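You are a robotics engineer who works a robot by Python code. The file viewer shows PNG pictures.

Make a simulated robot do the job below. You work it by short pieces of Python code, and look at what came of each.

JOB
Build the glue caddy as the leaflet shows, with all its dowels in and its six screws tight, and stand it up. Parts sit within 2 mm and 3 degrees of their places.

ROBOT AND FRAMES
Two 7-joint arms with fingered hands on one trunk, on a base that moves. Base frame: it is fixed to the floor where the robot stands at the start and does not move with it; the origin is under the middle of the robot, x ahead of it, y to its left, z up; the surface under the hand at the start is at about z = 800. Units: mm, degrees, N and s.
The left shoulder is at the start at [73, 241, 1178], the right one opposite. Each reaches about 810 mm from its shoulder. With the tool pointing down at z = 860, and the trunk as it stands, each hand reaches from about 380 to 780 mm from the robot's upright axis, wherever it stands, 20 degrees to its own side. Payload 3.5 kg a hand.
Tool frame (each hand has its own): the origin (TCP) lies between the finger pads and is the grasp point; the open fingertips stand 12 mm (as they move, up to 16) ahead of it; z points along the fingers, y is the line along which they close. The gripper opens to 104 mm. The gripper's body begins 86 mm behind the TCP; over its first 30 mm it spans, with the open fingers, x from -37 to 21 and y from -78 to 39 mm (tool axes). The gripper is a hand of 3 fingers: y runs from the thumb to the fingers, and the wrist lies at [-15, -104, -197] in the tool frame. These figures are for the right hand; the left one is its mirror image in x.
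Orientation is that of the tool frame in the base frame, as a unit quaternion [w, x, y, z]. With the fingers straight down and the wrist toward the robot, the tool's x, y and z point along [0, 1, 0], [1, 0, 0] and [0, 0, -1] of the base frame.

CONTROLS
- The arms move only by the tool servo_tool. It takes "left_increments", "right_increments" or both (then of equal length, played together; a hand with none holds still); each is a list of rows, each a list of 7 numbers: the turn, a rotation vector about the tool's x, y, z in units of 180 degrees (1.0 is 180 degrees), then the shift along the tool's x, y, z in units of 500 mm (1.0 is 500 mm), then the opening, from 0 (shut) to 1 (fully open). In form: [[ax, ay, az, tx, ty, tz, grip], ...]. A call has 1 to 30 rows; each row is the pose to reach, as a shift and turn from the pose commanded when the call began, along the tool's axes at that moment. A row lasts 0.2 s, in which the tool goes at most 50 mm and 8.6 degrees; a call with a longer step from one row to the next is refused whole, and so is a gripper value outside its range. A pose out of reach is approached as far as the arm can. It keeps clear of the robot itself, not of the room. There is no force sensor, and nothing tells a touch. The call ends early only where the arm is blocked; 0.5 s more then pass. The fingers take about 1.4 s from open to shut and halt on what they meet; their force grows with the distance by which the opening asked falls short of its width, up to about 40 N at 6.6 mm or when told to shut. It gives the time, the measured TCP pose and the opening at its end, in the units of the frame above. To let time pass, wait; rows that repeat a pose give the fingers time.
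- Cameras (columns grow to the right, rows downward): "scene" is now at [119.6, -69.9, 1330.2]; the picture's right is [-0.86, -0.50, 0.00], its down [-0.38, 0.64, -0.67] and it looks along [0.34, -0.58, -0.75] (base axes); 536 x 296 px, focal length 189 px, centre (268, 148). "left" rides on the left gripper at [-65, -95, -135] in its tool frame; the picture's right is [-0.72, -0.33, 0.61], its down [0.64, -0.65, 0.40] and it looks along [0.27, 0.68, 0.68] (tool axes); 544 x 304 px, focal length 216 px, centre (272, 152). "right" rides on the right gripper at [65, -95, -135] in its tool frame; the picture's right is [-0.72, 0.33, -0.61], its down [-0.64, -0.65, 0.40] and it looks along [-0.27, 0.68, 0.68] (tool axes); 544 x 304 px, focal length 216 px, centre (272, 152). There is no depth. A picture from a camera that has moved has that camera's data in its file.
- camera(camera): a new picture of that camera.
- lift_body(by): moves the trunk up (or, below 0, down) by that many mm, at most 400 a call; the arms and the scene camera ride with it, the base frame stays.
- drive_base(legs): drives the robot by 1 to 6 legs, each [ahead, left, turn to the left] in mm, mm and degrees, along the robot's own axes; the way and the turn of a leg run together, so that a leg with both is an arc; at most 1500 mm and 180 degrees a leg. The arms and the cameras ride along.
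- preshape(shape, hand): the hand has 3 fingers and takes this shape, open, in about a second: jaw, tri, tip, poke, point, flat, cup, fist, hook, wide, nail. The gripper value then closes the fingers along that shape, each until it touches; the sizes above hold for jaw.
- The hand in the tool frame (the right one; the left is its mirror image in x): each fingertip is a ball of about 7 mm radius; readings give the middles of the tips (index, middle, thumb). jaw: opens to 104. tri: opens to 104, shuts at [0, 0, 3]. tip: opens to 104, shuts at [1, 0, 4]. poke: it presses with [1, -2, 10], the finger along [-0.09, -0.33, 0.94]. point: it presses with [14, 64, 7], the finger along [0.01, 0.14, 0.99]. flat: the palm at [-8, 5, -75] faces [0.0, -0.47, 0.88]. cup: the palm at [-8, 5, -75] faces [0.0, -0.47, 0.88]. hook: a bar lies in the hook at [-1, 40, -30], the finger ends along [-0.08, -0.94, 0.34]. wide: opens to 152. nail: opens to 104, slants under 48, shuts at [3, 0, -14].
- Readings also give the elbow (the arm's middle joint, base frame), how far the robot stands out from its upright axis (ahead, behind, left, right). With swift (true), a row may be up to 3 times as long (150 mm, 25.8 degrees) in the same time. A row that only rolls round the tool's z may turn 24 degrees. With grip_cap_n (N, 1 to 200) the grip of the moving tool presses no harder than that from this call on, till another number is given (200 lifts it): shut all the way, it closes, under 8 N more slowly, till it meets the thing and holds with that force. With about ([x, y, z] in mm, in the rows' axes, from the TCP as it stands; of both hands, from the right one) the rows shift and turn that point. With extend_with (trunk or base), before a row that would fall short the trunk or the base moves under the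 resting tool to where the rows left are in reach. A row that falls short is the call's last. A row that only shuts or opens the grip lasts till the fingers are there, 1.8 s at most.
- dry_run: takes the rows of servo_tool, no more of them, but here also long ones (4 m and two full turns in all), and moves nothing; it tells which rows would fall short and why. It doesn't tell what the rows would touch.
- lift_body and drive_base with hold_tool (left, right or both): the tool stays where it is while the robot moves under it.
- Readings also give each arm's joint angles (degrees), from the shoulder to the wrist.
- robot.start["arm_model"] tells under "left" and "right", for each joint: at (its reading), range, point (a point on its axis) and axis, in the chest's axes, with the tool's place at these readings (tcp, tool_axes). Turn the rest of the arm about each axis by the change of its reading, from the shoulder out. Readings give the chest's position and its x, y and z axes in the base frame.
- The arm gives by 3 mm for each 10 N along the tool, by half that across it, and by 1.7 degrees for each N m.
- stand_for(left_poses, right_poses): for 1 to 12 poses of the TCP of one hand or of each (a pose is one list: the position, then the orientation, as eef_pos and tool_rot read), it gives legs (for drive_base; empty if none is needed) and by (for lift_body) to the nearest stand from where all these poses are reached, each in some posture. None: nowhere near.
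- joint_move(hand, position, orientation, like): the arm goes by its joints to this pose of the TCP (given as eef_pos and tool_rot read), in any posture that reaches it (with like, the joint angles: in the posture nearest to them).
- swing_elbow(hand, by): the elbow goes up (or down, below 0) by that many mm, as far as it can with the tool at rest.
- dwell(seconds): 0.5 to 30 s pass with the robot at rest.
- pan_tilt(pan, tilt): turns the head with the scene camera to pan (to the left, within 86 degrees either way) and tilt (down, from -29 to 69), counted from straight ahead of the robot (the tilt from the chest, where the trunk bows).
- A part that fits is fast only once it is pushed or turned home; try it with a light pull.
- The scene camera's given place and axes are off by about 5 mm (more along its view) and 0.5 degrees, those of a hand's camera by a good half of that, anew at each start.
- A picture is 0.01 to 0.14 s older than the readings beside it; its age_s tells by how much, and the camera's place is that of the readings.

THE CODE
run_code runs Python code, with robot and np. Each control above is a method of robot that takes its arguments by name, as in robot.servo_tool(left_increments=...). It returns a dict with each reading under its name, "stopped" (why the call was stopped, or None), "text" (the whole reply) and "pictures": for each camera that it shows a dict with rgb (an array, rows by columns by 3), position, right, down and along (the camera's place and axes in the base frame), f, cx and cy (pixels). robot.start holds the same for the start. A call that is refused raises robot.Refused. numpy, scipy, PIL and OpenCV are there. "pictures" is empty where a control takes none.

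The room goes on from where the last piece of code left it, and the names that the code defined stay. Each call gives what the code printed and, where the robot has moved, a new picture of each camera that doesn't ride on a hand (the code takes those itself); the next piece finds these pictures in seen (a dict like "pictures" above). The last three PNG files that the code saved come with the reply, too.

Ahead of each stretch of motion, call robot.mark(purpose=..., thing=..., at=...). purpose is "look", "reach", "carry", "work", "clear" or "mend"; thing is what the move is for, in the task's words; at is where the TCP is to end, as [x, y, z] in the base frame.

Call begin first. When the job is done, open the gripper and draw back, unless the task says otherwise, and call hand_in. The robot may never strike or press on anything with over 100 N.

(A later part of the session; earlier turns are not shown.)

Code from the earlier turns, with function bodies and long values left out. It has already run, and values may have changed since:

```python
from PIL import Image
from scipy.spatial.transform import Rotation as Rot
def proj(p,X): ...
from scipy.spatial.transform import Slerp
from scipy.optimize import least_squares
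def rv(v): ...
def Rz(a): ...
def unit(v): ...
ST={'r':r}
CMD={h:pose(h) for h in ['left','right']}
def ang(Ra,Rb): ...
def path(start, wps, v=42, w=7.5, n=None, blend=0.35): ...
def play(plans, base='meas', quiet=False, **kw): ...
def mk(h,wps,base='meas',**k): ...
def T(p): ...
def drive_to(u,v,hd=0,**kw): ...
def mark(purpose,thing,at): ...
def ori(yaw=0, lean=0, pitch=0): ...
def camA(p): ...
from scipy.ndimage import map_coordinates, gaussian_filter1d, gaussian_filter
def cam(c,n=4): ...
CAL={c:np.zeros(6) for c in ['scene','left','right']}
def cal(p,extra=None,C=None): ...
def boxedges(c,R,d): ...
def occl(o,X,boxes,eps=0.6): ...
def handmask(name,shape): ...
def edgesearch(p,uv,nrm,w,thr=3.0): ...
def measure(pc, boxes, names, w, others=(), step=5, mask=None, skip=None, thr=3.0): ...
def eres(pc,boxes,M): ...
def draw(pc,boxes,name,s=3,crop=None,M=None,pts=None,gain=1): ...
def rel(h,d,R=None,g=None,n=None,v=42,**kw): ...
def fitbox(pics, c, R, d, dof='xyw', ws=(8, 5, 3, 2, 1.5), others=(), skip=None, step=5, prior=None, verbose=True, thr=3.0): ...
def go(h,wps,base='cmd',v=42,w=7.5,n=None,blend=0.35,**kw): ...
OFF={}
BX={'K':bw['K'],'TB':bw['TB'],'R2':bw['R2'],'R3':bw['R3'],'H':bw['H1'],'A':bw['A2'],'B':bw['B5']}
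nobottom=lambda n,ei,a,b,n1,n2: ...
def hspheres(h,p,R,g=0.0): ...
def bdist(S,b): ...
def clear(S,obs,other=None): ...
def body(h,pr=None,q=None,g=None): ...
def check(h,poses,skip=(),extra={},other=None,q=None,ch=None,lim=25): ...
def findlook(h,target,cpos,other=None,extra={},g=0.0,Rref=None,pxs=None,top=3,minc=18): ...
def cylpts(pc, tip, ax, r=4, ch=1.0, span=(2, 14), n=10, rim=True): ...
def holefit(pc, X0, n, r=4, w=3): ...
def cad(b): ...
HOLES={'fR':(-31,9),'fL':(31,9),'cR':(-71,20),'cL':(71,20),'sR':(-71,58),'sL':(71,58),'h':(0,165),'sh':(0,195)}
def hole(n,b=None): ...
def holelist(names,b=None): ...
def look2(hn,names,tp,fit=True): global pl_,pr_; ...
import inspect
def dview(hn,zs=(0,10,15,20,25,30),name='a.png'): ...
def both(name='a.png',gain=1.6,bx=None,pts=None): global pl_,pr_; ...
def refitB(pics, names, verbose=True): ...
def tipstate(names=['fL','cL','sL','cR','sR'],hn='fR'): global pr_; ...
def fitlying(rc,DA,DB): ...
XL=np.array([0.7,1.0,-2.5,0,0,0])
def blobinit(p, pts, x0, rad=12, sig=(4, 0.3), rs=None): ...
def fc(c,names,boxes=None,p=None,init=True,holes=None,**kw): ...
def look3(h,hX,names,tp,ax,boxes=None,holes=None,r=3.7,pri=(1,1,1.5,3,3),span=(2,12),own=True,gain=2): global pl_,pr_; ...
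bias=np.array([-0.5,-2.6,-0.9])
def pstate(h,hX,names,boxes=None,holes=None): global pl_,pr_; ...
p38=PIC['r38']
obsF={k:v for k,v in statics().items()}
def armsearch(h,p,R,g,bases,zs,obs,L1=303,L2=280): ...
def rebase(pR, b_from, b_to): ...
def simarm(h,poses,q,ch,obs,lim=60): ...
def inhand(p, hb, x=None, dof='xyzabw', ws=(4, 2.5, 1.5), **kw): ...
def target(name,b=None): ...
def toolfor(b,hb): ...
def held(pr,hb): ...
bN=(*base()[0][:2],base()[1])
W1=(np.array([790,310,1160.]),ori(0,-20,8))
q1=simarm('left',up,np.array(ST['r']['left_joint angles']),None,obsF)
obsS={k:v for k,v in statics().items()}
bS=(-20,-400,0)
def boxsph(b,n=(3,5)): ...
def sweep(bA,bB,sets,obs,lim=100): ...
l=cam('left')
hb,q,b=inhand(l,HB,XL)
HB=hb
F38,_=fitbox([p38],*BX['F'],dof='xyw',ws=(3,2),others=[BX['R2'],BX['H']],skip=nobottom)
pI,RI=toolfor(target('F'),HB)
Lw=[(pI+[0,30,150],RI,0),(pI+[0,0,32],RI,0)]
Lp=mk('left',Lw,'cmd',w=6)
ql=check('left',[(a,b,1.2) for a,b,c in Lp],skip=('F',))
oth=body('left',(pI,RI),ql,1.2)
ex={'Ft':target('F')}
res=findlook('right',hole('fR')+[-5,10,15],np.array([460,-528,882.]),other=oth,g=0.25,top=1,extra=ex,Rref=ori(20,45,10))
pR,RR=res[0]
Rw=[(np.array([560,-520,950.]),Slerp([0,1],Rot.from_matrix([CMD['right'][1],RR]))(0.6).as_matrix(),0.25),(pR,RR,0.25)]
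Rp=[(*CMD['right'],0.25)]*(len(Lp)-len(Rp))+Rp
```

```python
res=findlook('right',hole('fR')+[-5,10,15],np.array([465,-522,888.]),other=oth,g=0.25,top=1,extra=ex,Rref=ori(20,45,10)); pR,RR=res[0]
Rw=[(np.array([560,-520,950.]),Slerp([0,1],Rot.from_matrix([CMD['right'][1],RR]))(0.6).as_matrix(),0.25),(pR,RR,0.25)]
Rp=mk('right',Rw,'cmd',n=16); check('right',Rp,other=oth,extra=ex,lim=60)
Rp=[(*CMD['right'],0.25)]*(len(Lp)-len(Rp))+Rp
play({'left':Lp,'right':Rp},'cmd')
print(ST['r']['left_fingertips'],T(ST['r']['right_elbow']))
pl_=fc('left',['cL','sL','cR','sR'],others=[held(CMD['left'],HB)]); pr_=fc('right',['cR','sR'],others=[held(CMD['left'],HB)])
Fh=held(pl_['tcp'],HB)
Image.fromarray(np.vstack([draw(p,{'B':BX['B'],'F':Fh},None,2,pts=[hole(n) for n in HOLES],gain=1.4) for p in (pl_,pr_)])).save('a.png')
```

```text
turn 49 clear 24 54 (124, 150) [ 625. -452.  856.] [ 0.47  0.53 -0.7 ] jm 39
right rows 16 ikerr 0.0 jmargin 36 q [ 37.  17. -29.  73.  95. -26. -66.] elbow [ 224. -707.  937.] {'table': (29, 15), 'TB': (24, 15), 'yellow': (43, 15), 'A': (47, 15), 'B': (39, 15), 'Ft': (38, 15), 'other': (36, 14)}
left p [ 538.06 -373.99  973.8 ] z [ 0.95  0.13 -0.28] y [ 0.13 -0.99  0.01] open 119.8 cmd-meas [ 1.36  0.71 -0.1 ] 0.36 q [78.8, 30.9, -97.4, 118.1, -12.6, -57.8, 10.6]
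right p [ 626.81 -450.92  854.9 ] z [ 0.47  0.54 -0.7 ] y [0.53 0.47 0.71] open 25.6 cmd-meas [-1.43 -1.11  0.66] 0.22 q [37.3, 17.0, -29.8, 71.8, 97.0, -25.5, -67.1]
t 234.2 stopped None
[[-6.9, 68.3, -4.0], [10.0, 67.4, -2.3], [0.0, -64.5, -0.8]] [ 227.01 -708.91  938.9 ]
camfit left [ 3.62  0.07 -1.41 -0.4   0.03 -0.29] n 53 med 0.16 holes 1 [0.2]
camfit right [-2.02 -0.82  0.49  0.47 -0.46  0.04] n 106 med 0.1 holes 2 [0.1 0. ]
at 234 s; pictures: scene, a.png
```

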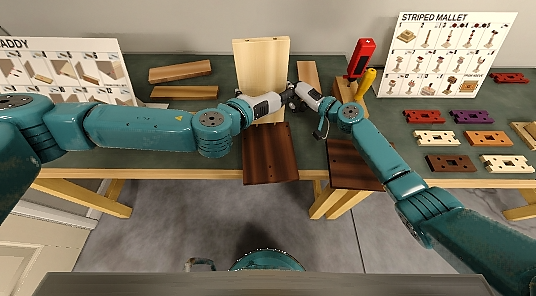

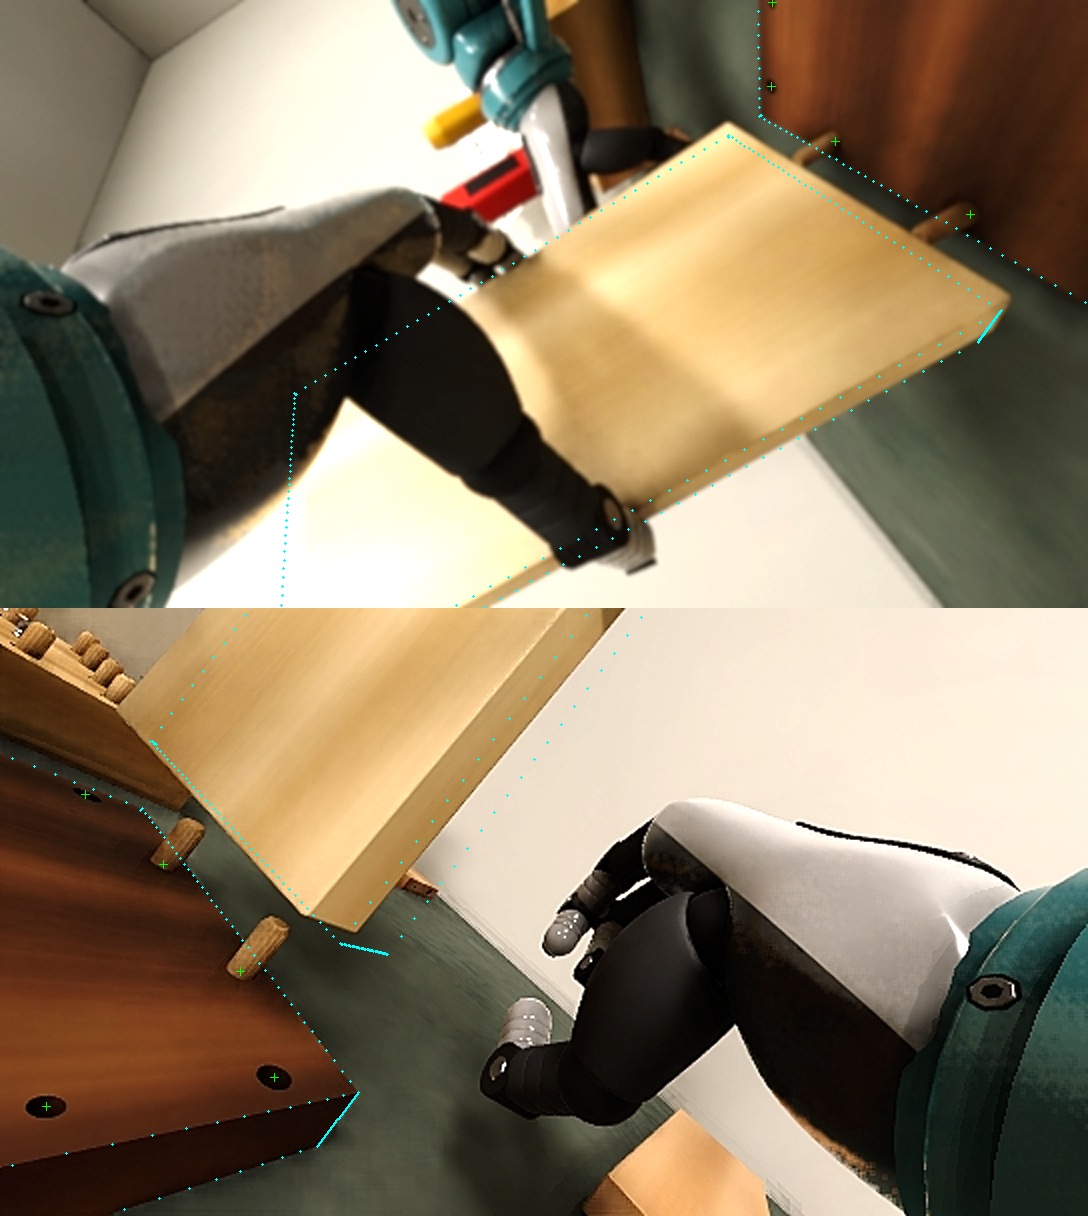

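```python
CAL['left']=CAL['left']+XL; HB=(HB[0]+bias,HB[1],HB[2]); XL=np.zeros(6); bias=np.zeros(3)
def withtcp(q):
    if q['name']!='scene':
        o,A=OFF[q['name']]; c=CAL[q['name']]; R_=camA(q)@rv(c[3:]).T@A.T; q['tcp']=(q['position']-R_@(o+A@c[:3]),R_)
    return q
def jfit(ps,fixed,free={},holes=(),cyls=(),ws=(4,3,2,1.5),x0=None,sig=(2.0,0.25),bsig=(10,5),skip=nobottom,others=(),step=4,verbose=True,masks={},thr=3.0):
    nP=len(ps); fn=list(free); x=np.zeros(6*nP+6*len(fn))
    if x0 is not None: x[:6*nP]=np.concatenate(x0)
    bs=lambda n:(np.repeat(bsig,3) if not isinstance(bsig,dict) else np.array(bsig[n],float))
    S=np.r_[np.concatenate([np.repeat(sig if p['name']!='scene' else (3,.3),3) for p in ps]),np.concatenate([np.zeros(0)]+[bs(n) for n in fn])]
    def un(x):
        qs=[cal(p,x[6*i:6*i+6]) for i,p in enumerate(ps)]; bx=dict(fixed)
        for j,n in enumerate(fn):
            y=x[6*nP+6*j:6*nP+6*j+6]; c,R_,d=free[n]; bx[n]=(c+y[:3],rv(y[3:])@R_,d)
        return qs,bx
    for w in ws:
        qs,bx=un(x); allb=list(bx.values())+list(others); D=[]; sc=max(w/5,0.35)
        for q in qs:
            Hh_,W_=q['rgb'].shape[:2]; hm=masks.get(q['name'],handmask(q['name'],(Hh_,W_))); ww=min(w,2.5) if q['name']=='scene' else w
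            M=measure(q,bx,list(bx),ww,others,step=step,skip=skip,mask=hm,thr=thr); HP=[];CY=[]
            def vis(X):
                if (X-q['position'])@q['along']<20: return False
                uv=proj(q,X); return 8<uv[0]<W_-8 and 8<uv[1]<Hh_-8 and not hm[int(uv[1]),int(uv[0])] and not occl(q['position'],np.array([X]),allb)[0]
            if q['name']!='scene':
                for X,n,r in holes:
                    if w<=3 and (q['position']-X)@n>0 and vis(X+n*0.8):
                        Y,rr,nn=holefit(q,X,n,r)
                        if nn>=18 and abs(rr-r)<0.9: HP.append((X,proj(q,Y)))
                for tip,a,L in cyls:
                    ks=[k for k in np.arange(2,L-2,1.5) if vis(tip-a*k)]
                    if len(ks)>1:
                        sp=(ks[0],ks[-1]); uv,nr=cylpts(q,tip,a,3.8,1,sp,n=5,rim=False); off,st,ok=edgesearch(q,uv,nr,min(w,2.5),2.0); ok=ok[:5]&ok[5:]; ok=np.r_[ok,ok]
                        CY.append((tip,a,sp,uv+nr*off[:,None],nr,ok))
            D.append((M,HP,CY))
        def parts(x):
            qs,bx=un(x); out=[]
            for q,(M,HP,CY) in zip(qs,D):
                e=eres(q,bx,M); eh=np.concatenate([np.zeros(0)]+[proj(q,X)-uv for X,uv in HP])
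                ec=[]
                for tip,a,sp,m,nr,ok in CY:
                    z=((cylpts(q,tip,a,3.8,1,sp,n=5,rim=False)[0]-m)*nr).sum(1); ec.append(((z[:5]-z[5:])/2)[ok[:5]])
                out.append((e,eh,np.concatenate([np.zeros(0)]+ec)))
            return out
        rob=lambda e,s,k:np.sign(e)*np.sqrt(np.log1p((e/s)**2))*s/k
        f=lambda x:np.r_[np.concatenate([np.r_[rob(e,sc,0.6),rob(eh,0.8,0.2),rob(ec,0.6,0.35)] for e,eh,ec in parts(x)]),x/S]
        s=least_squares(f,x,max_nfev=12); x=s.x
    qs,bx=un(x); sd=np.sqrt(np.diag(np.linalg.inv(s.jac.T@s.jac)))
    for i,(q,pp) in enumerate(zip(qs,parts(x))):
        withtcp(q); q['x']=x[6*i:6*i+6]; q['M']=D[i][0]
        if verbose: print(q['name'],q['x'],[(len(e),round(float(np.median(np.abs(e))),2)) if len(e) else 0 for e in pp])
    if verbose:
        for j,n in enumerate(fn): print(n,'sd',sd[6*nP+6*j:6*nP+6*j+6])
    return qs,bx
def dowel(n,L=18,b=None):
    up=cad(b or BX['B'])[1][:,2]; return (hole(n,b)+up*L,up,L)
def report(b,tg,pts):
    # offsets in the caddy's axes: (ahead, left, up) of the given board points, and the turn still needed
    A_=cad(BX['B'])[1]; A_=np.array([-A_[:,1],A_[:,0],A_[:,2]]).T
    print('offsets',[(A_.T@((b[0]+b[1]@p)-(tg[0]+tg[1]@p))).round(2).tolist() for p in pts],'tilt',(A_.T@np.degrees(Rot.from_matrix(b[1]@tg[1].T).as_rotvec())).round(2))
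l=cam('left'); r=cam('right'); s=cam('scene')
hb,_,b=inhand(l,HB,ws=(9,6,4,2.5,1.5),others=[]); print(hb[0]-HB[0],np.degrees(Rot.from_matrix(hb[1]@HB[1].T).as_rotvec()))
qs,bx=jfit([l,r,s],{'B':BX['B']},{'F':b},holes=holelist(['cL','sL','cR','sR']),cyls=[dowel('fL'),dowel('fR')],ws=(6,4,3,2,1.5),x0=[np.zeros(6),pr_['x'],np.zeros(6)])
FP=[np.array([30,-125,0.]),np.array([-30,-125,0.])]; report(bx['F'],target('F'),FP)
Image.fromarray(np.vstack([draw(p,bx,None,2,pts=[dowel(n)[0] for n in ('fL','fR')],gain=1.2) for p in qs[:2]])).save('a.png')
```

```text
fit [ 542.19 -374.83  976.21] turn [ 69.74 -61.08 -65.5 ] dx [ 0.02  0.28  0.02 -0.1   3.95  0.7 ] sd [0.19 0.12 0.5  0.1  0.34 0.27] n [153] med [0.23]
[ 0.04 -0.27  0.05] [ 0.8  -3.93  0.21]
left [ 0.82  0.29 -2.22 -0.49  0.11 -0.28] [(243, 0.23), (2, 0.17), (8, 0.18)]
right [-1.66 -0.84  0.59  0.48 -0.63  0.05] [(209, 0.07), (6, 0.02), (9, 0.13)]
scene [-1.35  0.16 -1.53  0.   -0.08 -0.42] [(115, 0.2), 0, 0]
F sd [0.29 0.2  0.09 0.08 0.13 0.06]
offsets [[-9.65, 5.48, 33.0], [-10.59, 5.44, 32.72]] tilt [-0.3   3.85  0.89]
at 234 s; pictures: a.png
```

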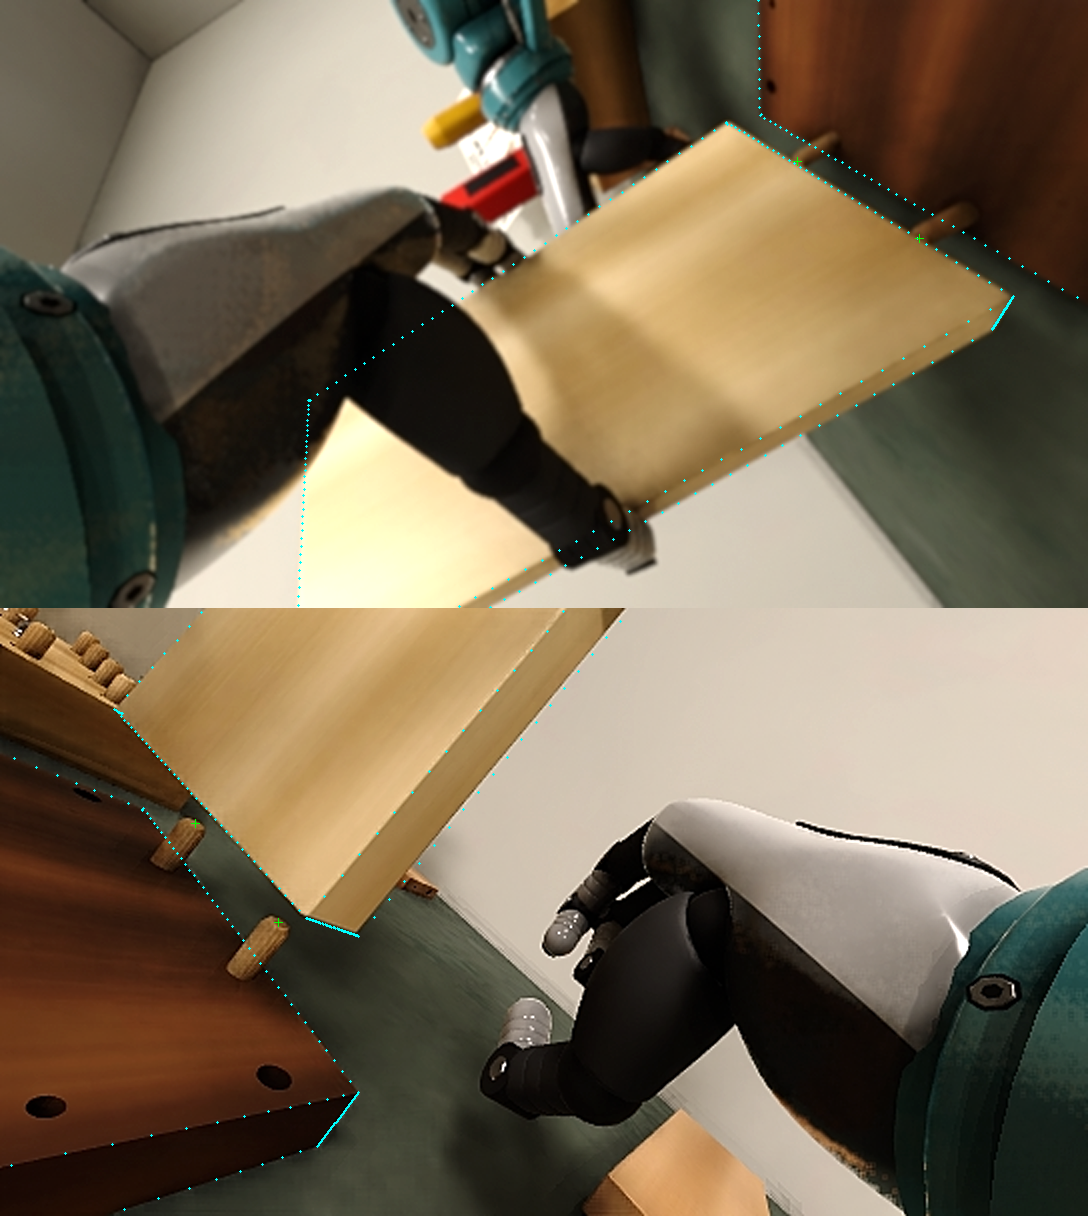

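```python
def movecam(p,g,piv):
    q=dict(p); R_=Rz(g[2]); q['position']=piv+R_@(p['position']-piv)+[g[0],g[1],0]
    for k in ('right','down','along'): q[k]=R_@p[k]
    return q
def common(qs,ps,piv,sig=(1.2,0.12)):
    # the planar shift that explains most of the fitted cameras' corrections
    def f(g):
        o=[]
        for q,p in zip(qs,ps):
            c=cal(movecam(p,g,piv)); k=2.5 if p['name']=='scene' else 1
            o+=list((q['position']-c['position'])/sig[0]/k)+list(np.degrees(Rot.from_matrix(camA(q)@camA(c).T).as_rotvec())/sig[1]/k)
        return o
    return least_squares(f,np.zeros(3)).x
def reanchor(g,piv):
    R_=Rz(-g[2]); mv=lambda b:(piv+R_@(b[0]-piv-[g[0],g[1],0]),R_@b[1],b[2])
    for k in BX: BX[k]=mv(BX[k])
    return mv
piv=hole('fR')*[1,1,0]; Fb=bx['F']
for it in range(2):
    g=common(qs,[l,r,s],piv); print('common',g); mv=reanchor(g,piv); Fb=mv(Fb)
    def back(q,p):
        q2=movecam(movecam(q,[-g[0],-g[1],0],piv),[0,0,-g[2]],piv); c=cal(p); A=camA(c)
        return np.r_[A.T@(q2['position']-c['position']),np.degrees(Rot.from_matrix(A.T@camA(q2)).as_rotvec())]
    x0=[back(q,p) for q,p in zip(qs,[l,r,s])]
    qs,bx=jfit([l,r,s],{'B':BX['B']},{'F':Fb},holes=holelist(['cL','sL','cR','sR']),cyls=[dowel('fL'),dowel('fR')],ws=(3,2,1.5),x0=x0,sig=(1.5,0.15)); Fb=bx['F']
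    report(Fb,target('F'),FP)
print(BX['B'][0],np.degrees(Rot.from_matrix(BX['B'][1]).as_rotvec()))
for q in qs[:2]:
    print(q['name'],[(m[0],m[4],len(m[1]),round(float(np.median(eres(q,bx,[m]))),2)) for m in q['M']])
```

```text
common [-0.91  3.25  0.58]
left [ 0.09 -0.26  0.24 -0.08 -0.03 -0.24] [(242, 0.21), (2, 0.15), (8, 0.21)]
right [-0.16  0.43 -0.9   0.15 -0.15  0.04] [(209, 0.07), (6, 0.03), (9, 0.13)]
scene [ 0.21 -0.07 -0.89  0.05 -0.   -0.05] [(117, 0.17), 0, 0]
F sd [0.25 0.19 0.09 0.07 0.12 0.06]
offsets [[-9.65, 5.46, 32.99], [-10.59, 5.43, 32.76]] tilt [-0.25  3.71  0.89]
common [-0.31 -0.16  0.1 ]
left [ 0.2   0.19  0.38 -0.03 -0.03 -0.22] [(242, 0.2), (2, 0.14), (8, 0.21)]
right [-0.32  0.32 -0.66  0.09 -0.07  0.04] [(210, 0.07), (6, 0.04), (9, 0.12)]
scene [ 0.03 -0.16 -0.75  0.07 -0.02  0.  ] [(117, 0.17), 0, 0]
F sd [0.25 0.19 0.09 0.07 0.12 0.06]
offsets [[-9.65, 5.46, 33.0], [-10.6, 5.42, 32.78]] tilt [-0.24  3.68  0.9 ]
[ 449.98 -390.97  809.2 ] [  0.     0.   -83.79]
left [('B', 3, 40, 0.12), ('B', 7, 12, -0.02), ('F', 1, 40, -0.11), ('F', 3, 8, -0.02), ('F', 4, 52, -0.12), ('F', 5, 58, -0.05), ('F', 7, 27, 0.23), ('F', 8, 5, -0.34)]
right [('B', 3, 41, 0.04), ('B', 5, 14, -0.13), ('B', 7, 43, -0.02), ('B', 11, 8, 0.02), ('F', 1, 34, 0.07), ('F', 5, 13, -0.1), ('F', 6, 5, 0.8), ('F', 7, 45, 0.01), ('F', 10, 7, -1.47)]
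at 234 s; pictures: none, as the robot has not moved
```

```python
a=draw(qs[1],bx,None,8,(130,130,210,190),gain=1.2); b=draw(qs[1],bx,None,8,(40,30,120,90),gain=1.2)
c=draw(qs[0],bx,None,8,(450,120,530,180),gain=1.2); d=draw(qs[0],bx,None,8,(340,40,420,100),gain=1.2)
Image.fromarray(np.vstack([np.hstack([a,b]),np.hstack([c,d])])).save('a.png')
```

```text
at 234 s; pictures: a.png
```

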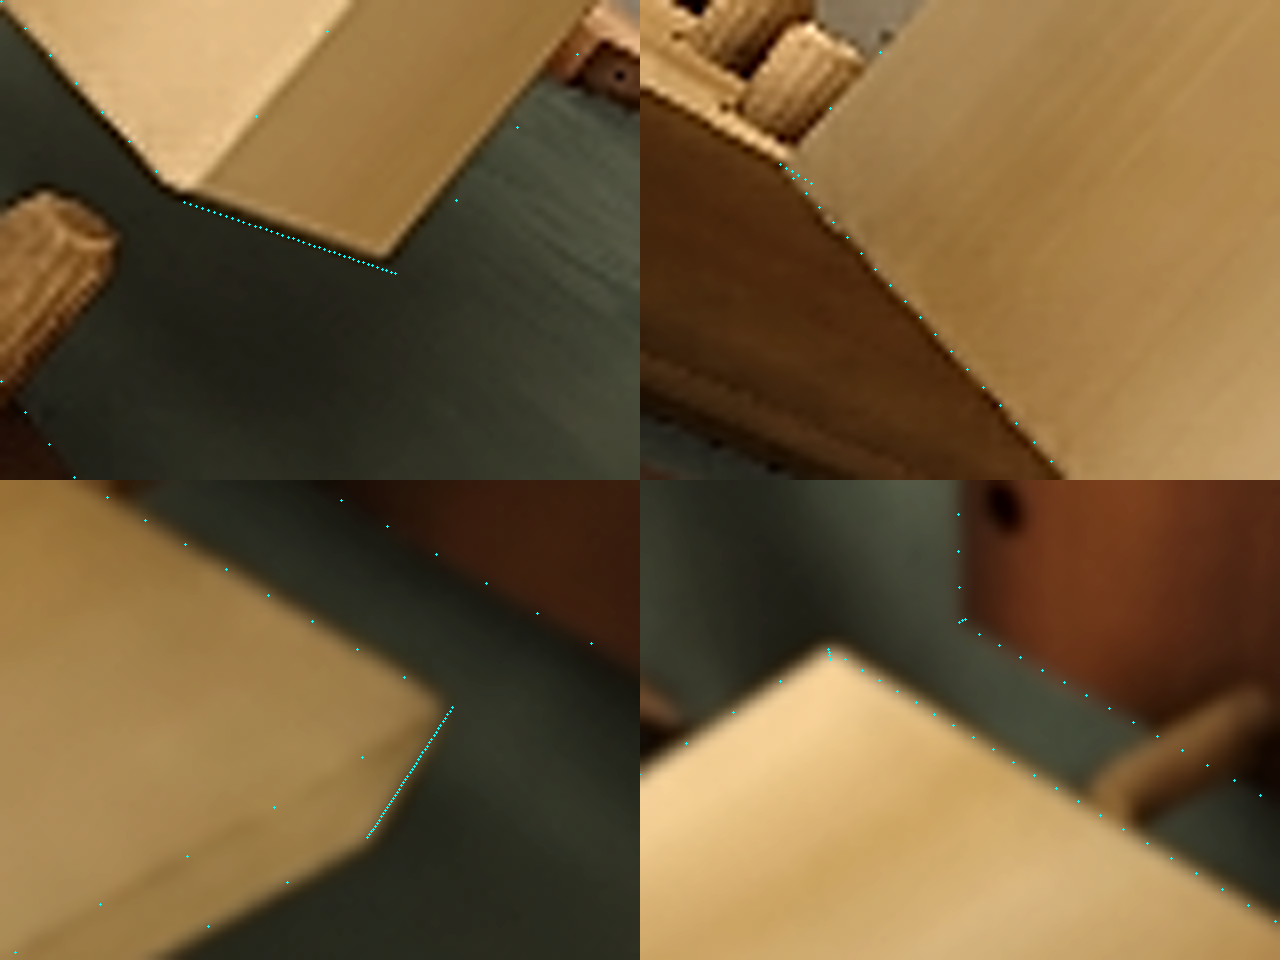

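```python
CH={'F':1.5,'R2':1.5,'R3':1.5,'H':1.5}
def measure2(pc,boxes,names,w,others=(),step=5,mask=None,skip=None,thr=3.0):
    out=[]; Hh,W=pc['rgb'].shape[:2]; m=mask; allb=list(boxes.values())+list(others); gray=gaussian_filter(pc['rgb'].astype(float).mean(2),0.7)
    for n in names:
        c,R,d=boxes[n]; ch=CH.get(n,0)
        for ei,(a,b,n1,n2) in enumerate(boxedges(c,R,d)):
            if skip and skip(n,ei,a,b,n1,n2): continue
            vd=unit(pc['position']-(a+b)/2)
            if max(vd@n1,vd@n2)<0.02: continue
            sh=np.zeros(3)
            if ch and 4<=ei<8:
                if min(vd@n1,vd@n2)>0: continue
                nv,nh=(n1,n2) if vd@n1>0 else (n2,n1)
                sh=-nv*ch if vd@(n1+n2)>0 else -nh*ch
            t=np.linspace(0.03,0.97,300) if np.linalg.norm(b-a)>30 else np.linspace(0.2,0.8,100); X=a+(b-a)*t[:,None]; z=(X-pc['position'])@pc['along']; X=X[z>20]
            if len(X)<3: continue
            uv=proj(pc,X+sh); ok=(uv[:,0]>w+3)&(uv[:,0]<W-w-4)&(uv[:,1]>w+3)&(uv[:,1]<Hh-w-4); X=X[ok];uv=uv[ok]
            if len(X)<3: continue
            st_=step if np.linalg.norm(b-a)>30 else 2
            dd=np.linalg.norm(uv-uv[0],axis=1); _,idx=np.unique((dd/st_).astype(int),return_index=True); tg=unit(uv[-1]-uv[0]); X=X[idx];uv=uv[idx]
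            ok=(m[uv[:,1].round().astype(int),uv[:,0].round().astype(int)]==0)&~occl(pc['position'],X,allb); X=X[ok];uv=uv[ok]
            if len(X)==0: continue
            nr=np.tile([-tg[1],tg[0]],(len(X),1)); off,st,ok=edgesearch(pc,uv,nr,w,thr)
            if ok.sum()==0: continue
            e=uv+nr*off[:,None]; gp=map_coordinates(gray,(e+nr*2.5).T[::-1],order=1,mode='nearest'); gm=map_coordinates(gray,(e-nr*2.5).T[::-1],order=1,mode='nearest')
            e=e+nr*(DIL.get(pc['name'],0)*(gp-gm)/(gp+gm+1))[:,None]
            out.append((n,((X+sh-c)@R/np.array(d))[ok],e[ok],nr[ok],ei))
    return out
DIL={}
src=inspect.getsource(jfit).replace('M=measure(','M=measure2('); exec(src)
for dil in (0,0.5,1.0):
    DIL['left']=dil
    qs,bx=jfit([l,r,s],{'B':BX['B']},{'F':Fb},holes=holelist(['cL','sL','cR','sR']),cyls=[dowel('fL'),dowel('fR')],ws=(3,2,1.5),x0=[q['x'] for q in qs],sig=(1.5,0.15)); report(bx['F'],target('F'),FP)
    for q in qs[:2]: print(q['name'],[(m[0],m[4],len(m[1]),round(float(np.median(eres(q,bx,[m]))),2)) for m in q['M']])
```

```text
left [ 0.51 -0.53  0.99 -0.14 -0.01 -0.15] [(183, 0.16), (2, 0.14), (8, 0.13)]
right [-0.36  0.31 -0.65  0.09 -0.06  0.04] [(214, 0.09), (6, 0.03), (9, 0.15)]
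scene [ 0.11 -0.98 -1.32 -0.01 -0.02 -0.02] [(116, 0.19), 0, 0]
F sd [0.27 0.18 0.09 0.07 0.13 0.08]
offsets [[-10.23, 5.38, 33.24], [-11.18, 5.35, 33.04]] tilt [-0.22  3.96  0.91]
left [('B', 3, 38, 0.1), ('B', 7, 12, 0.13), ('F', 1, 40, -0.07), ('F', 3, 8, -0.17), ('F', 4, 52, 0.06), ('F', 7, 27, -0.34), ('F', 8, 6, -0.02)]
right [('B', 3, 42, 0.03), ('B', 5, 14, -0.15), ('B', 7, 43, -0.0), ('B', 11, 11, 0.04), ('F', 1, 34, 0.03), ('F', 5, 13, -0.02), ('F', 6, 48, -0.06), ('F', 10, 9, -1.08)]
left [ 0.65 -0.7   0.97 -0.14 -0.04 -0.1 ] [(183, 0.14), (2, 0.07), (8, 0.13)]
right [-0.31  0.28 -0.67  0.07 -0.07  0.05] [(214, 0.09), (6, 0.02), (9, 0.16)]
scene [ 0.13 -0.95 -1.25  0.   -0.03 -0.01] [(117, 0.19), 0, 0]
F sd [0.26 0.18 0.09 0.07 0.13 0.08]
offsets [[-10.19, 5.37, 33.28], [-11.15, 5.34, 33.09]] tilt [-0.21  3.94  0.92]
left [('B', 3, 38, 0.05), ('B', 7, 12, 0.09), ('F', 1, 40, -0.02), ('F', 3, 8, -0.17), ('F', 4, 52, 0.08), ('F', 7, 27, -0.17), ('F', 8, 6, 0.15)]
right [('B', 3, 42, 0.04), ('B', 5, 14, -0.13), ('B', 7, 43, -0.0), ('B', 11, 11, 0.01), ('F', 1, 34, -0.01), ('F', 5, 13, 0.01), ('F', 6, 48, -0.05), ('F', 10, 9, -1.06)]
left [ 0.76 -0.82  0.9  -0.14 -0.08 -0.06] [(182, 0.12), (2, 0.08), (8, 0.13)]
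right [-0.26  0.25 -0.68  0.06 -0.07  0.06] [(214, 0.09), (6, 0.03), (9, 0.17)]
scene [ 0.21 -0.9  -1.1   0.01 -0.03 -0.  ] [(117, 0.19), 0, 0]
F sd [0.26 0.18 0.09 0.07 0.12 0.08]
offsets [[-10.02, 5.49, 33.24], [-11.04, 5.45, 33.11]] tilt [-0.17  3.87  0.98]
left [('B', 3, 37, -0.03), ('B', 7, 12, 0.02), ('F', 1, 40, 0.03), ('F', 3, 8, -0.18), ('F', 4, 52, 0.04), ('F', 7, 27, -0.16), ('F', 8, 6, 0.57)]
right [('B', 3, 42, 0.05), ('B', 5, 14, -0.11), ('B', 7, 43, -0.0), ('B', 11, 11, -0.01), ('F', 1, 34, -0.03), ('F', 5, 13, 0.03), ('F', 6, 48, -0.05), ('F', 10, 9, -1.09)]
at 234 s; pictures: none, as the robot has not moved
```

```python
DIL['left']=0.6
for wd_ in (123,122):
    qs2,bx2=jfit([l,r,s],{'B':BX['B']},{'F':(*bx['F'][:2],(wd_,250,18))},holes=holelist(['cL','sL','cR','sR']),cyls=[dowel('fL'),dowel('fR')],ws=(2,1.5,1.5),x0=[q['x'] for q in qs],sig=(1.5,0.15)); report(bx2['F'],target('F'),FP)
    for q in qs2[:2]: print(q['name'],[(m[0],m[4],len(m[1]),round(float(np.median(eres(q,bx2,[m]))),2)) for m in q['M'] if m[0]=='F'])
draw(qs[2],bx,'a.png',6,(200,20,330,140));
```

```text
left [ 0.02 -0.83  0.8  -0.16  0.05 -0.03] [(162, 0.14), (2, 0.02), (8, 0.11)]
right [-0.33  0.25 -0.68  0.07 -0.06  0.03] [(214, 0.09), (6, 0.01), (9, 0.17)]
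scene [ 0.33 -1.59  0.67 -0.01 -0.06 -0.02] [(117, 0.17), 0, 0]
F sd [0.27 0.19 0.09 0.08 0.14 0.1 ]
offsets [[-8.89, 6.2, 32.71], [-10.61, 6.15, 32.8]] tilt [0.02 3.59 1.66]
left [('F', 1, 39, -0.12), ('F', 3, 8, 0.04), ('F', 4, 53, 0.09), ('F', 7, 3, -1.49), ('F', 8, 6, 1.01)]
right [('F', 1, 34, -0.01), ('F', 5, 13, 0.08), ('F', 6, 48, -0.04), ('F', 10, 9, -1.23)]
left [-0.08 -1.01  1.   -0.17  0.09  0.01] [(154, 0.19), (2, 0.06), (8, 0.18)]
right [-0.33  0.22 -0.7   0.07 -0.05  0.01] [(214, 0.11), (6, 0.02), (9, 0.17)]
scene [ 0.23 -2.6   1.83 -0.06 -0.05 -0.02] [(122, 0.26), 0, 0]
F sd [0.27 0.2  0.1  0.08 0.15 0.11]
offsets [[-8.09, 6.63, 32.41], [-10.39, 6.56, 32.62]] tilt [0.12 3.5  2.21]
left [('F', 1, 39, -0.26), ('F', 3, 8, 0.12), ('F', 4, 52, 0.04), ('F', 8, 6, 1.14)]
right [('F', 1, 34, -0.05), ('F', 5, 13, 0.14), ('F', 6, 48, -0.08), ('F', 10, 8, -1.1)]
at 234 s; pictures: a.png
```

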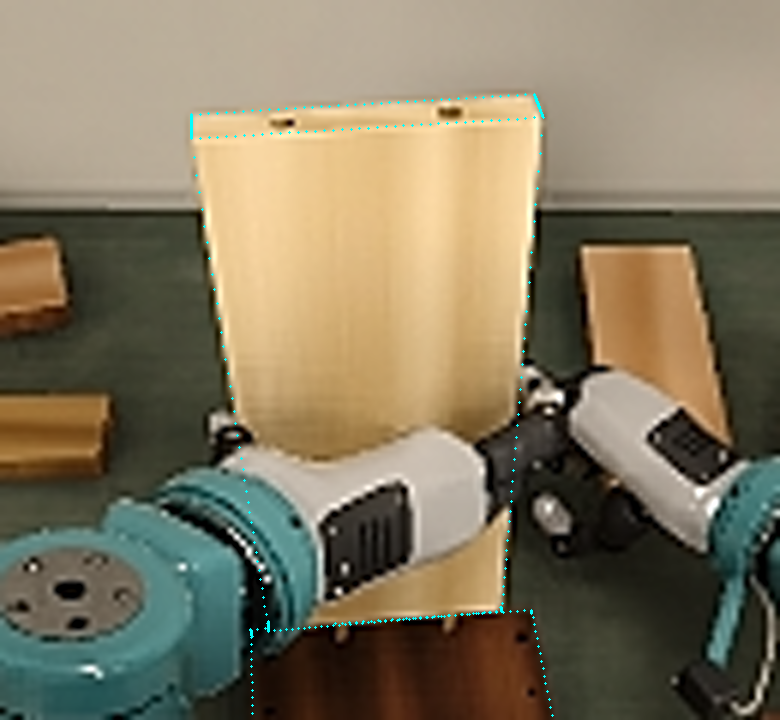

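```python
def corr(h,b,tg,d=(0,0,0)):
    dR=tg[1]@b[1].T; p,R_=CMD[h]; return tg[0]+np.array(d,float)+dR@(p-b[0]),dR@R_
p1,R1=corr('left',bx['F'],target('F'),(0,0,21.5)); print(p1-CMD['left'][0],ang(R1,CMD['left'][1]))
HB=(qs[0]['tcp'][1].T@(bx['F'][0]-qs[0]['tcp'][0]),qs[0]['tcp'][1].T@bx['F'][1],bx['F'][2])
X0=[q['x'] for q in qs]
go('left',[(p1,R1,0)],v=5,w=1.5)
def lookF(name,h,hb,holes,cyls,pts,fixed=None,ws=(4,3,2,1.5),scene=True,gain=1.2,**kw):
    global qs,bx,X0,PS
    PS=[cam('left'),cam('right')]+([cam('scene')] if scene else []); i=0 if h=='left' else 1
    b=held(withtcp(cal(PS[i],X0[i]))['tcp'],hb)
    qs,bx=jfit(PS,fixed or {'B':BX['B']},{name:b},holes=holes,cyls=cyls,ws=ws,x0=X0[:len(PS)],sig=(1.5,0.15),**kw); X0=[q['x'] for q in qs]+X0[len(PS):]
    report(bx[name],target(name),pts); t,R_=qs[i]['tcp']; hb2=(R_.T@(bx[name][0]-t),R_.T@bx[name][1],hb[2])
    print('in hand',(hb2[0]-hb[0]).round(1),np.degrees(Rot.from_matrix(hb2[1]@hb[1].T).as_rotvec()).round(1),'cmd-true',(CMD[h][0]-t).round(1))
    Image.fromarray(np.vstack([draw(p,bx,None,2,gain=gain) for p in qs[:2]])).save('a.png'); return hb2
HS=holelist(['cL','sL','cR','sR']); CY=[dowel('fL'),dowel('fR')]
HB=lookF('F','left',HB,HS,CY,FP)
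```

```text
[  2.89  -5.57 -11.6 ] 3.9948140880454135
left p [ 542.44 -379.35  962.6 ] z [ 0.97  0.12 -0.22] y [ 0.12 -0.99 -0.01] open 120.2 cmd-meas [-0.13  0.5  -0.5 ] 0.36 q [75.8, 29.6, -98.4, 115.3, -19.8, -57.0, 11.2]
t 235.6 stopped None
left [ 0.38  0.18 -0.52 -0.17 -0.02 -0.  ] [(188, 0.12), (2, 0.13), (8, 0.11)]
right [-0.2   0.23 -0.81 -0.   -0.04  0.06] [(226, 0.09), (6, 0.04), (10, 0.61)]
scene [-0.07 -1.43 -0.81  0.04 -0.01  0.02] [(113, 0.19), 0, 0]
F sd [0.25 0.16 0.09 0.07 0.13 0.08]
offsets [[-0.44, 0.68, 21.1], [-0.68, 0.64, 21.34]] tilt [0.22 0.04 0.24]
in hand [ 0.3 -0.3 -0.2] [ 0.   0.3 -0.2] cmd-true [0.  0.7 0. ]
at 236 s; pictures: scene, a.png
```

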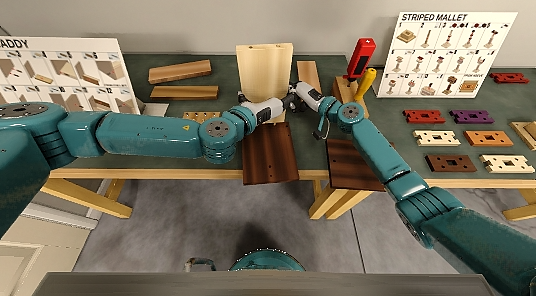

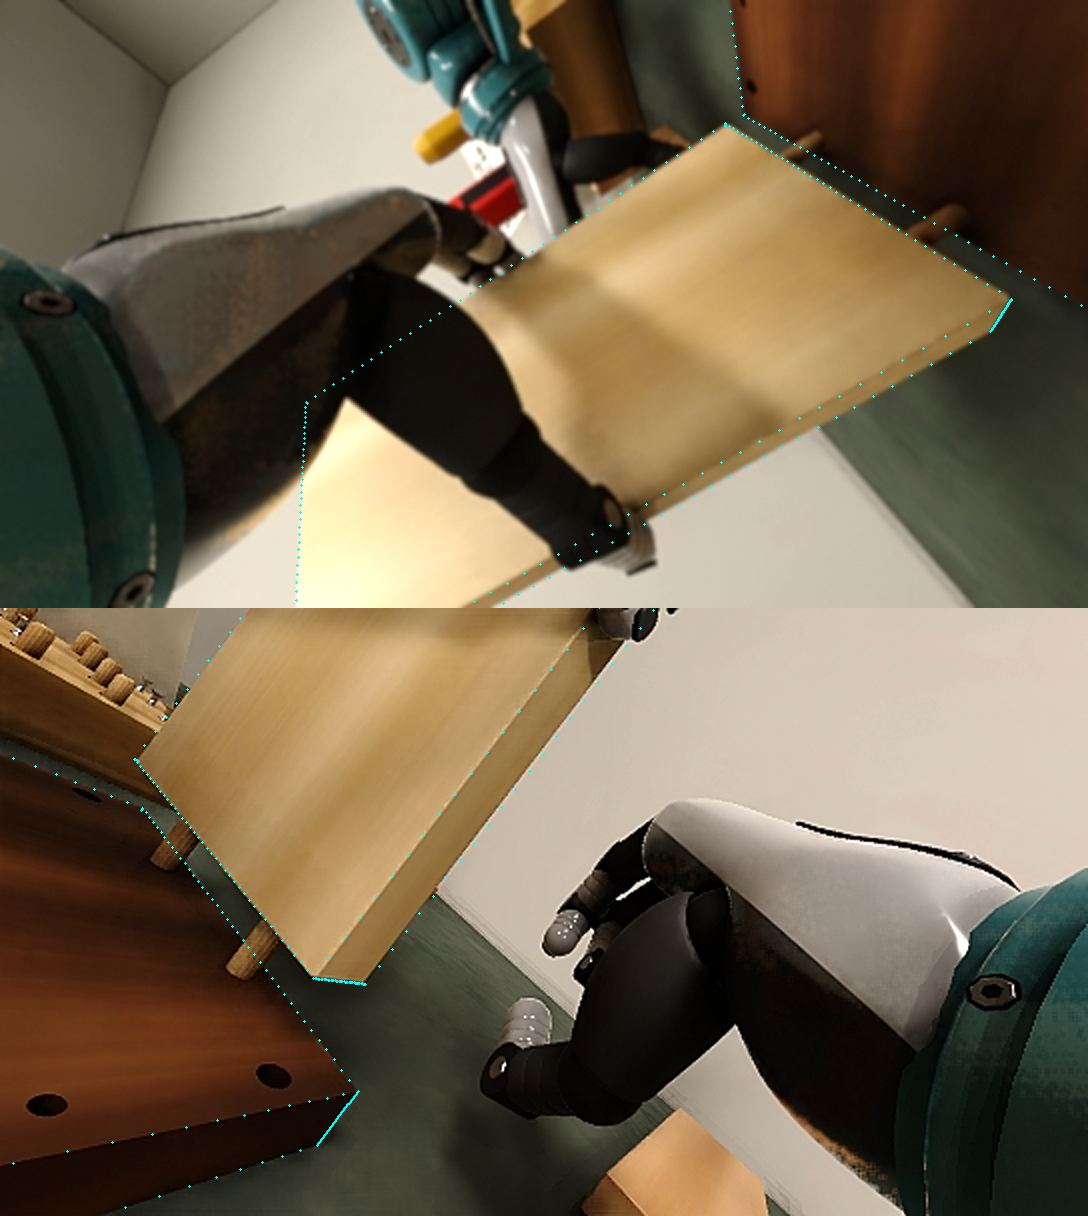

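```python
p0,R0=CMD['left']; d=Rz(6.2)@[0.5,-0.65,0]
mark('work','set the floor board on its two dowels',p0+d+[0,0,-5.5])
play({'left':[(p0+d+[0,0,-1.2],R0,0),(p0+d+[0,0,-2.6],R0,0),(p0+d+[0,0,-4],R0,0),(p0+d+[0,0,-5.5],R0,0)]},'cmd')
HB2=lookF('F','left',HB,HS,CY,FP)
```

```text
left p [ 544.   -380.57  956.7 ] z [ 0.97  0.12 -0.22] y [ 0.12 -0.99 -0.  ] open 120.2 cmd-meas [-1.11  1.12 -0.1 ] 0.3 q [75.1, 29.3, -98.5, 114.3, -20.7, -56.5, 11.6]
t 236.6 stopped None
left [-0.84 -0.52 -0.63 -0.14 -0.1  -0.07] [(191, 0.13), (2, 0.09), (8, 0.18)]
right [-0.14  0.39 -0.85 -0.03 -0.04  0.08] [(227, 0.12), (6, 0.05), (9, 0.23)]
scene [-0.14 -1.5   1.42  0.2   0.01  0.1 ] [(111, 0.28), 0, 0]
F sd [0.24 0.15 0.1  0.07 0.13 0.08]
offsets [[0.32, -0.41, 16.58], [0.1, -0.46, 16.85]] tilt [0.25 0.04 0.22]
in hand [ 0.1 -0.   0. ] [-0.  -0.1  0. ] cmd-true [-0.3  1.2 -0.9]
at 237 s; pictures: scene, a.png
```

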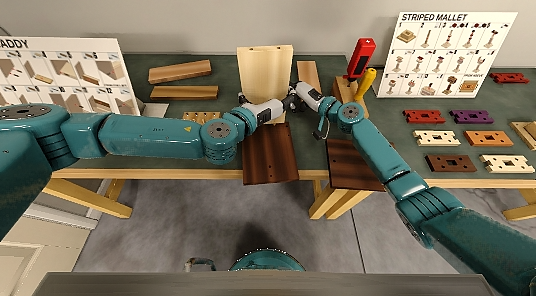

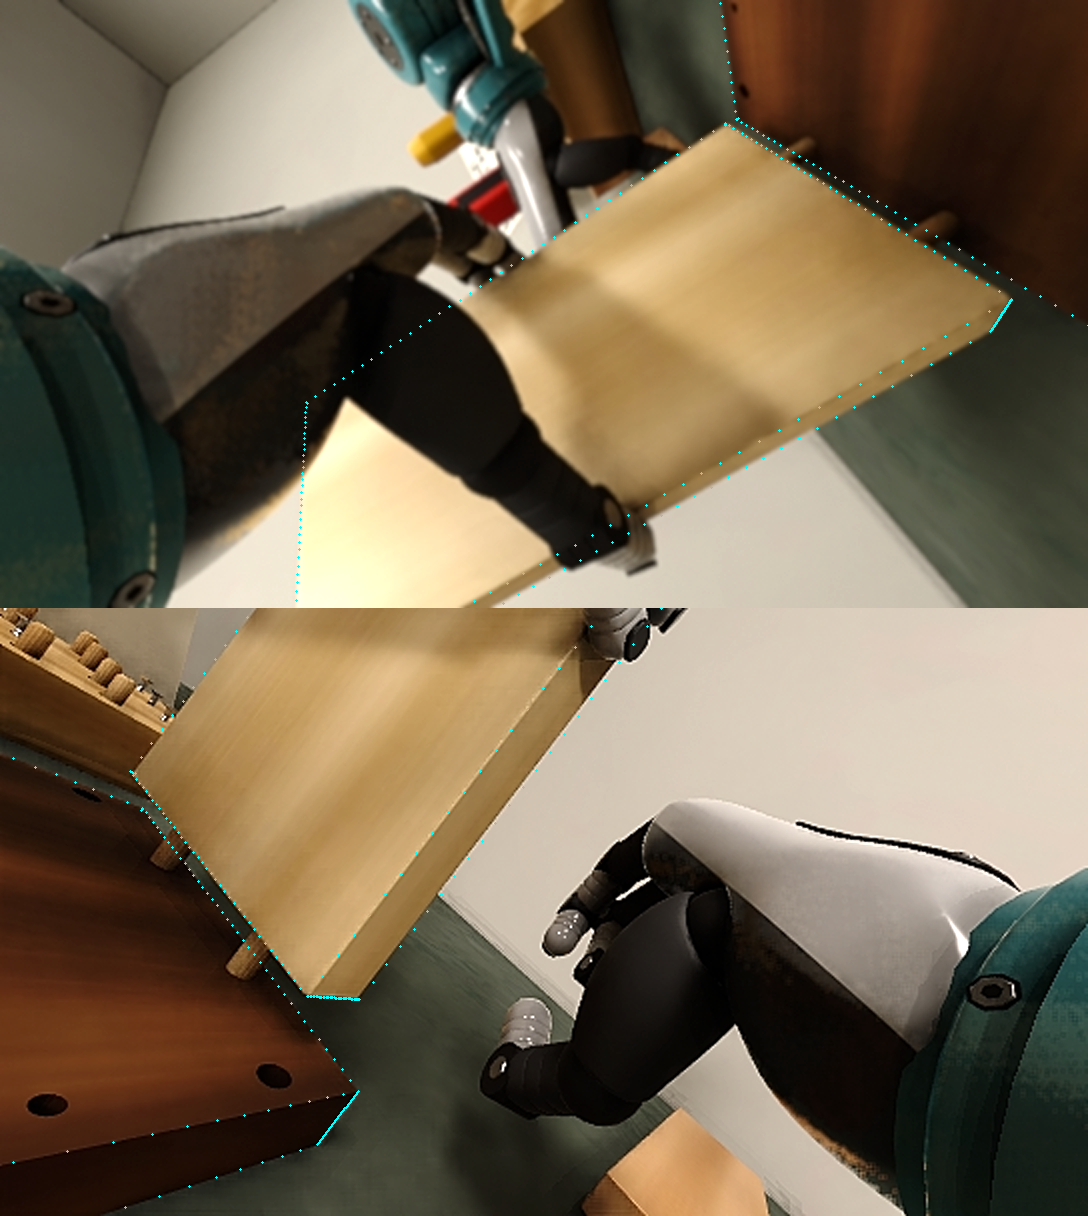

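```python
rel('left',[-0.2,0.4,-7],v=2.5)
print(ST['r']['left_fingertips'])
HB2=lookF('F','left',HB,HS,CY,FP)
```

```text
left p [ 542.92 -380.02  953.5 ] z [ 0.97  0.12 -0.21] y [ 0.12 -0.99  0.01] open 120.3 cmd-meas [-0.24  0.98 -3.9 ] 0.61 q [73.9, 29.4, -98.3, 113.6, -22.8, -55.8, 12.5]
t 237.8 stopped None
[[-5.7, 66.7, -2.6], [11.7, 68.2, -2.2], [3.3, -64.6, -2.1]]
left [-0.43  0.08  0.7  -0.08 -0.07  0.04] [(179, 0.14), (2, 0.12), (8, 0.18)]
right [-0.09  0.02 -0.16  0.03 -0.   -0.01] [(228, 0.1), (6, 0.07), (9, 0.64)]
scene [-0.   -1.75 -0.4   0.09 -0.01  0.04] [(112, 0.26), 0, 0]
F sd [0.24 0.15 0.1  0.07 0.13 0.08]
offsets [[-0.13, -0.13, 14.78], [-0.19, -0.17, 15.13]] tilt [0.34 0.27 0.06]
in hand [ 2.6  0.1 -0.2] [ 0.1 -0.7  0.7] cmd-true [-0.4  1.4 -3.6]
at 238 s; pictures: scene, a.png
```

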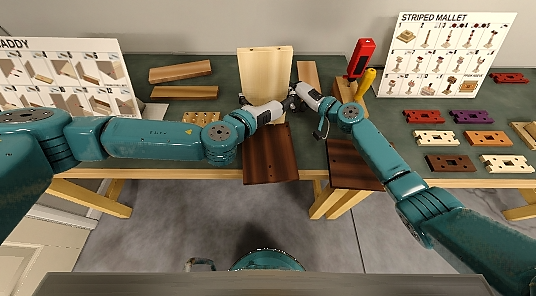

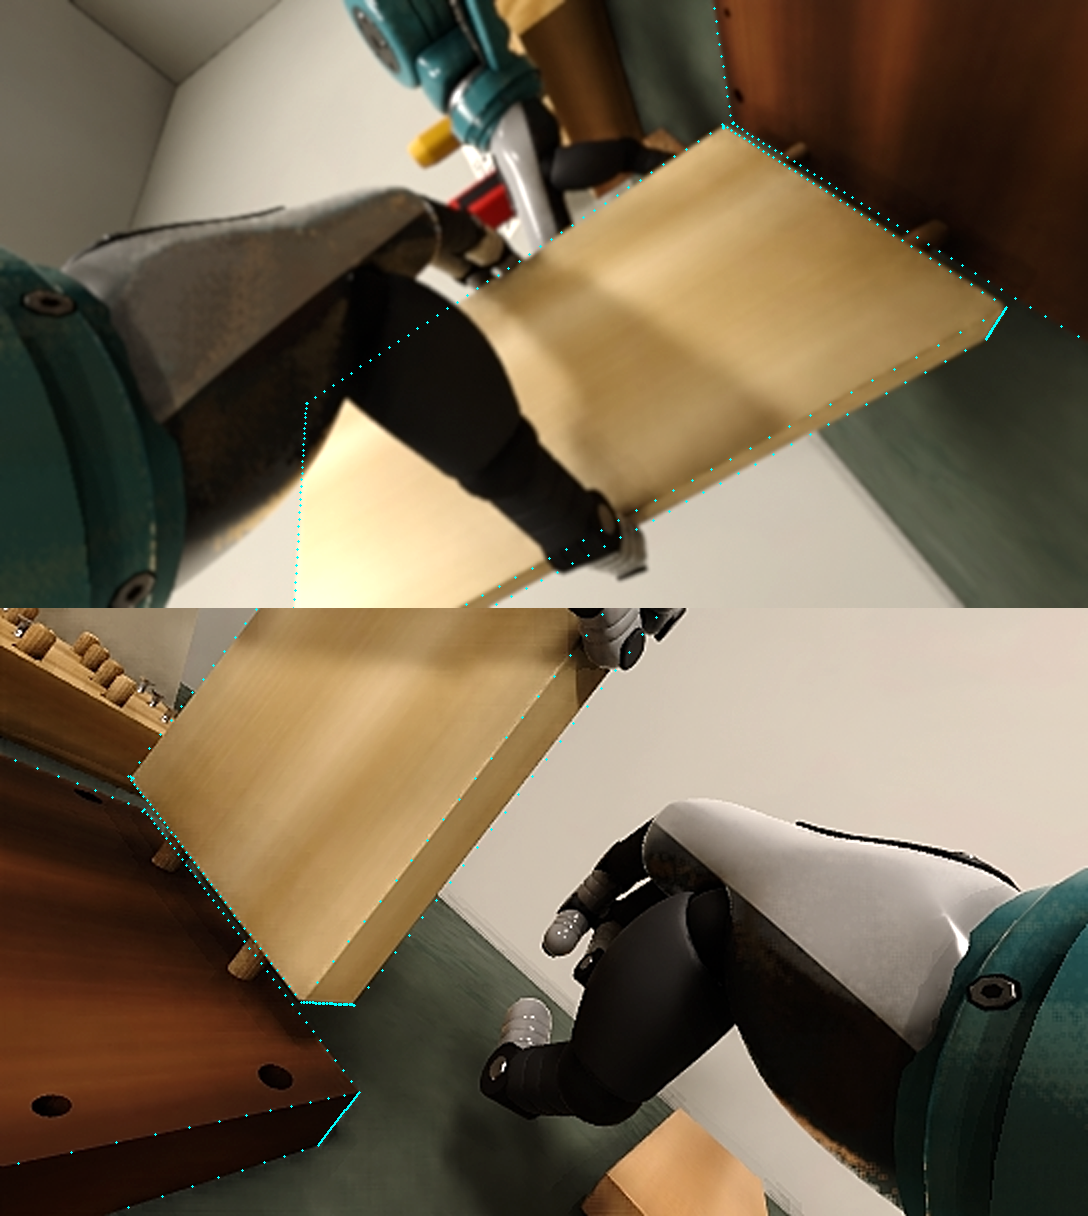

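```python
Fb=bx['F']; BX['F']=Fb
def pokepose(h,X,R_,gap=0):
    # TCP that puts the pressing ball's underside gap mm over the point X
    pk=np.array([1.8 if h=='right' else -1.8,-1.0,3.2]); return X+[0,0,6.5+gap]-R_@pk
top=Fb[0]+Fb[1]@[0,125,0]; RP=ori(30,0,19); pP=pokepose('right',top,RP,25)
p0,R0=CMD['right']; Rm=Slerp([0,1],Rot.from_matrix([R0,RP]))
Rw=[(np.array([615,-500,950.]),Rm(0.2).as_matrix(),0.25),(np.array([580,-480,1110.]),Rm(0.7).as_matrix(),0.25),(pP+[0,0,5],RP,0.25)]
Rp=mk('right',Rw,'cmd'); q=check('right',Rp,other=body('left',g=1.2),lim=50)
for l_ in (-50,50):
    X=target('F')[0]+target('F')[1]@[-l_,125,0]; _=check('right',[(pokepose('right',X,RP,-15),RP,0)],q=q,other=body('left',g=1.2),skip=('F',),lim=50)
```

```text
right rows 10 ikerr 0.0 jmargin 23 q [ 72.   8. -39. 105.  32. -92.  28.] elbow [ 342. -657. 1073.] {'table': (49, 0), 'TB': (42, 0), 'yellow': (41, 1), 'F': (13, 7), 'other': (34, 0)}
right rows 1 ikerr 0.0 jmargin 30 q [ 62.  17. -37. 111.  33. -85.  25.] elbow [ 311. -705. 1028.] {}
right rows 1 ikerr 0.0 jmargin 27 q [ 67.   4. -47. 103.  23. -86.  32.] elbow [ 328. -632. 1042.] {}
at 238 s; pictures: none, as the robot has not moved
```

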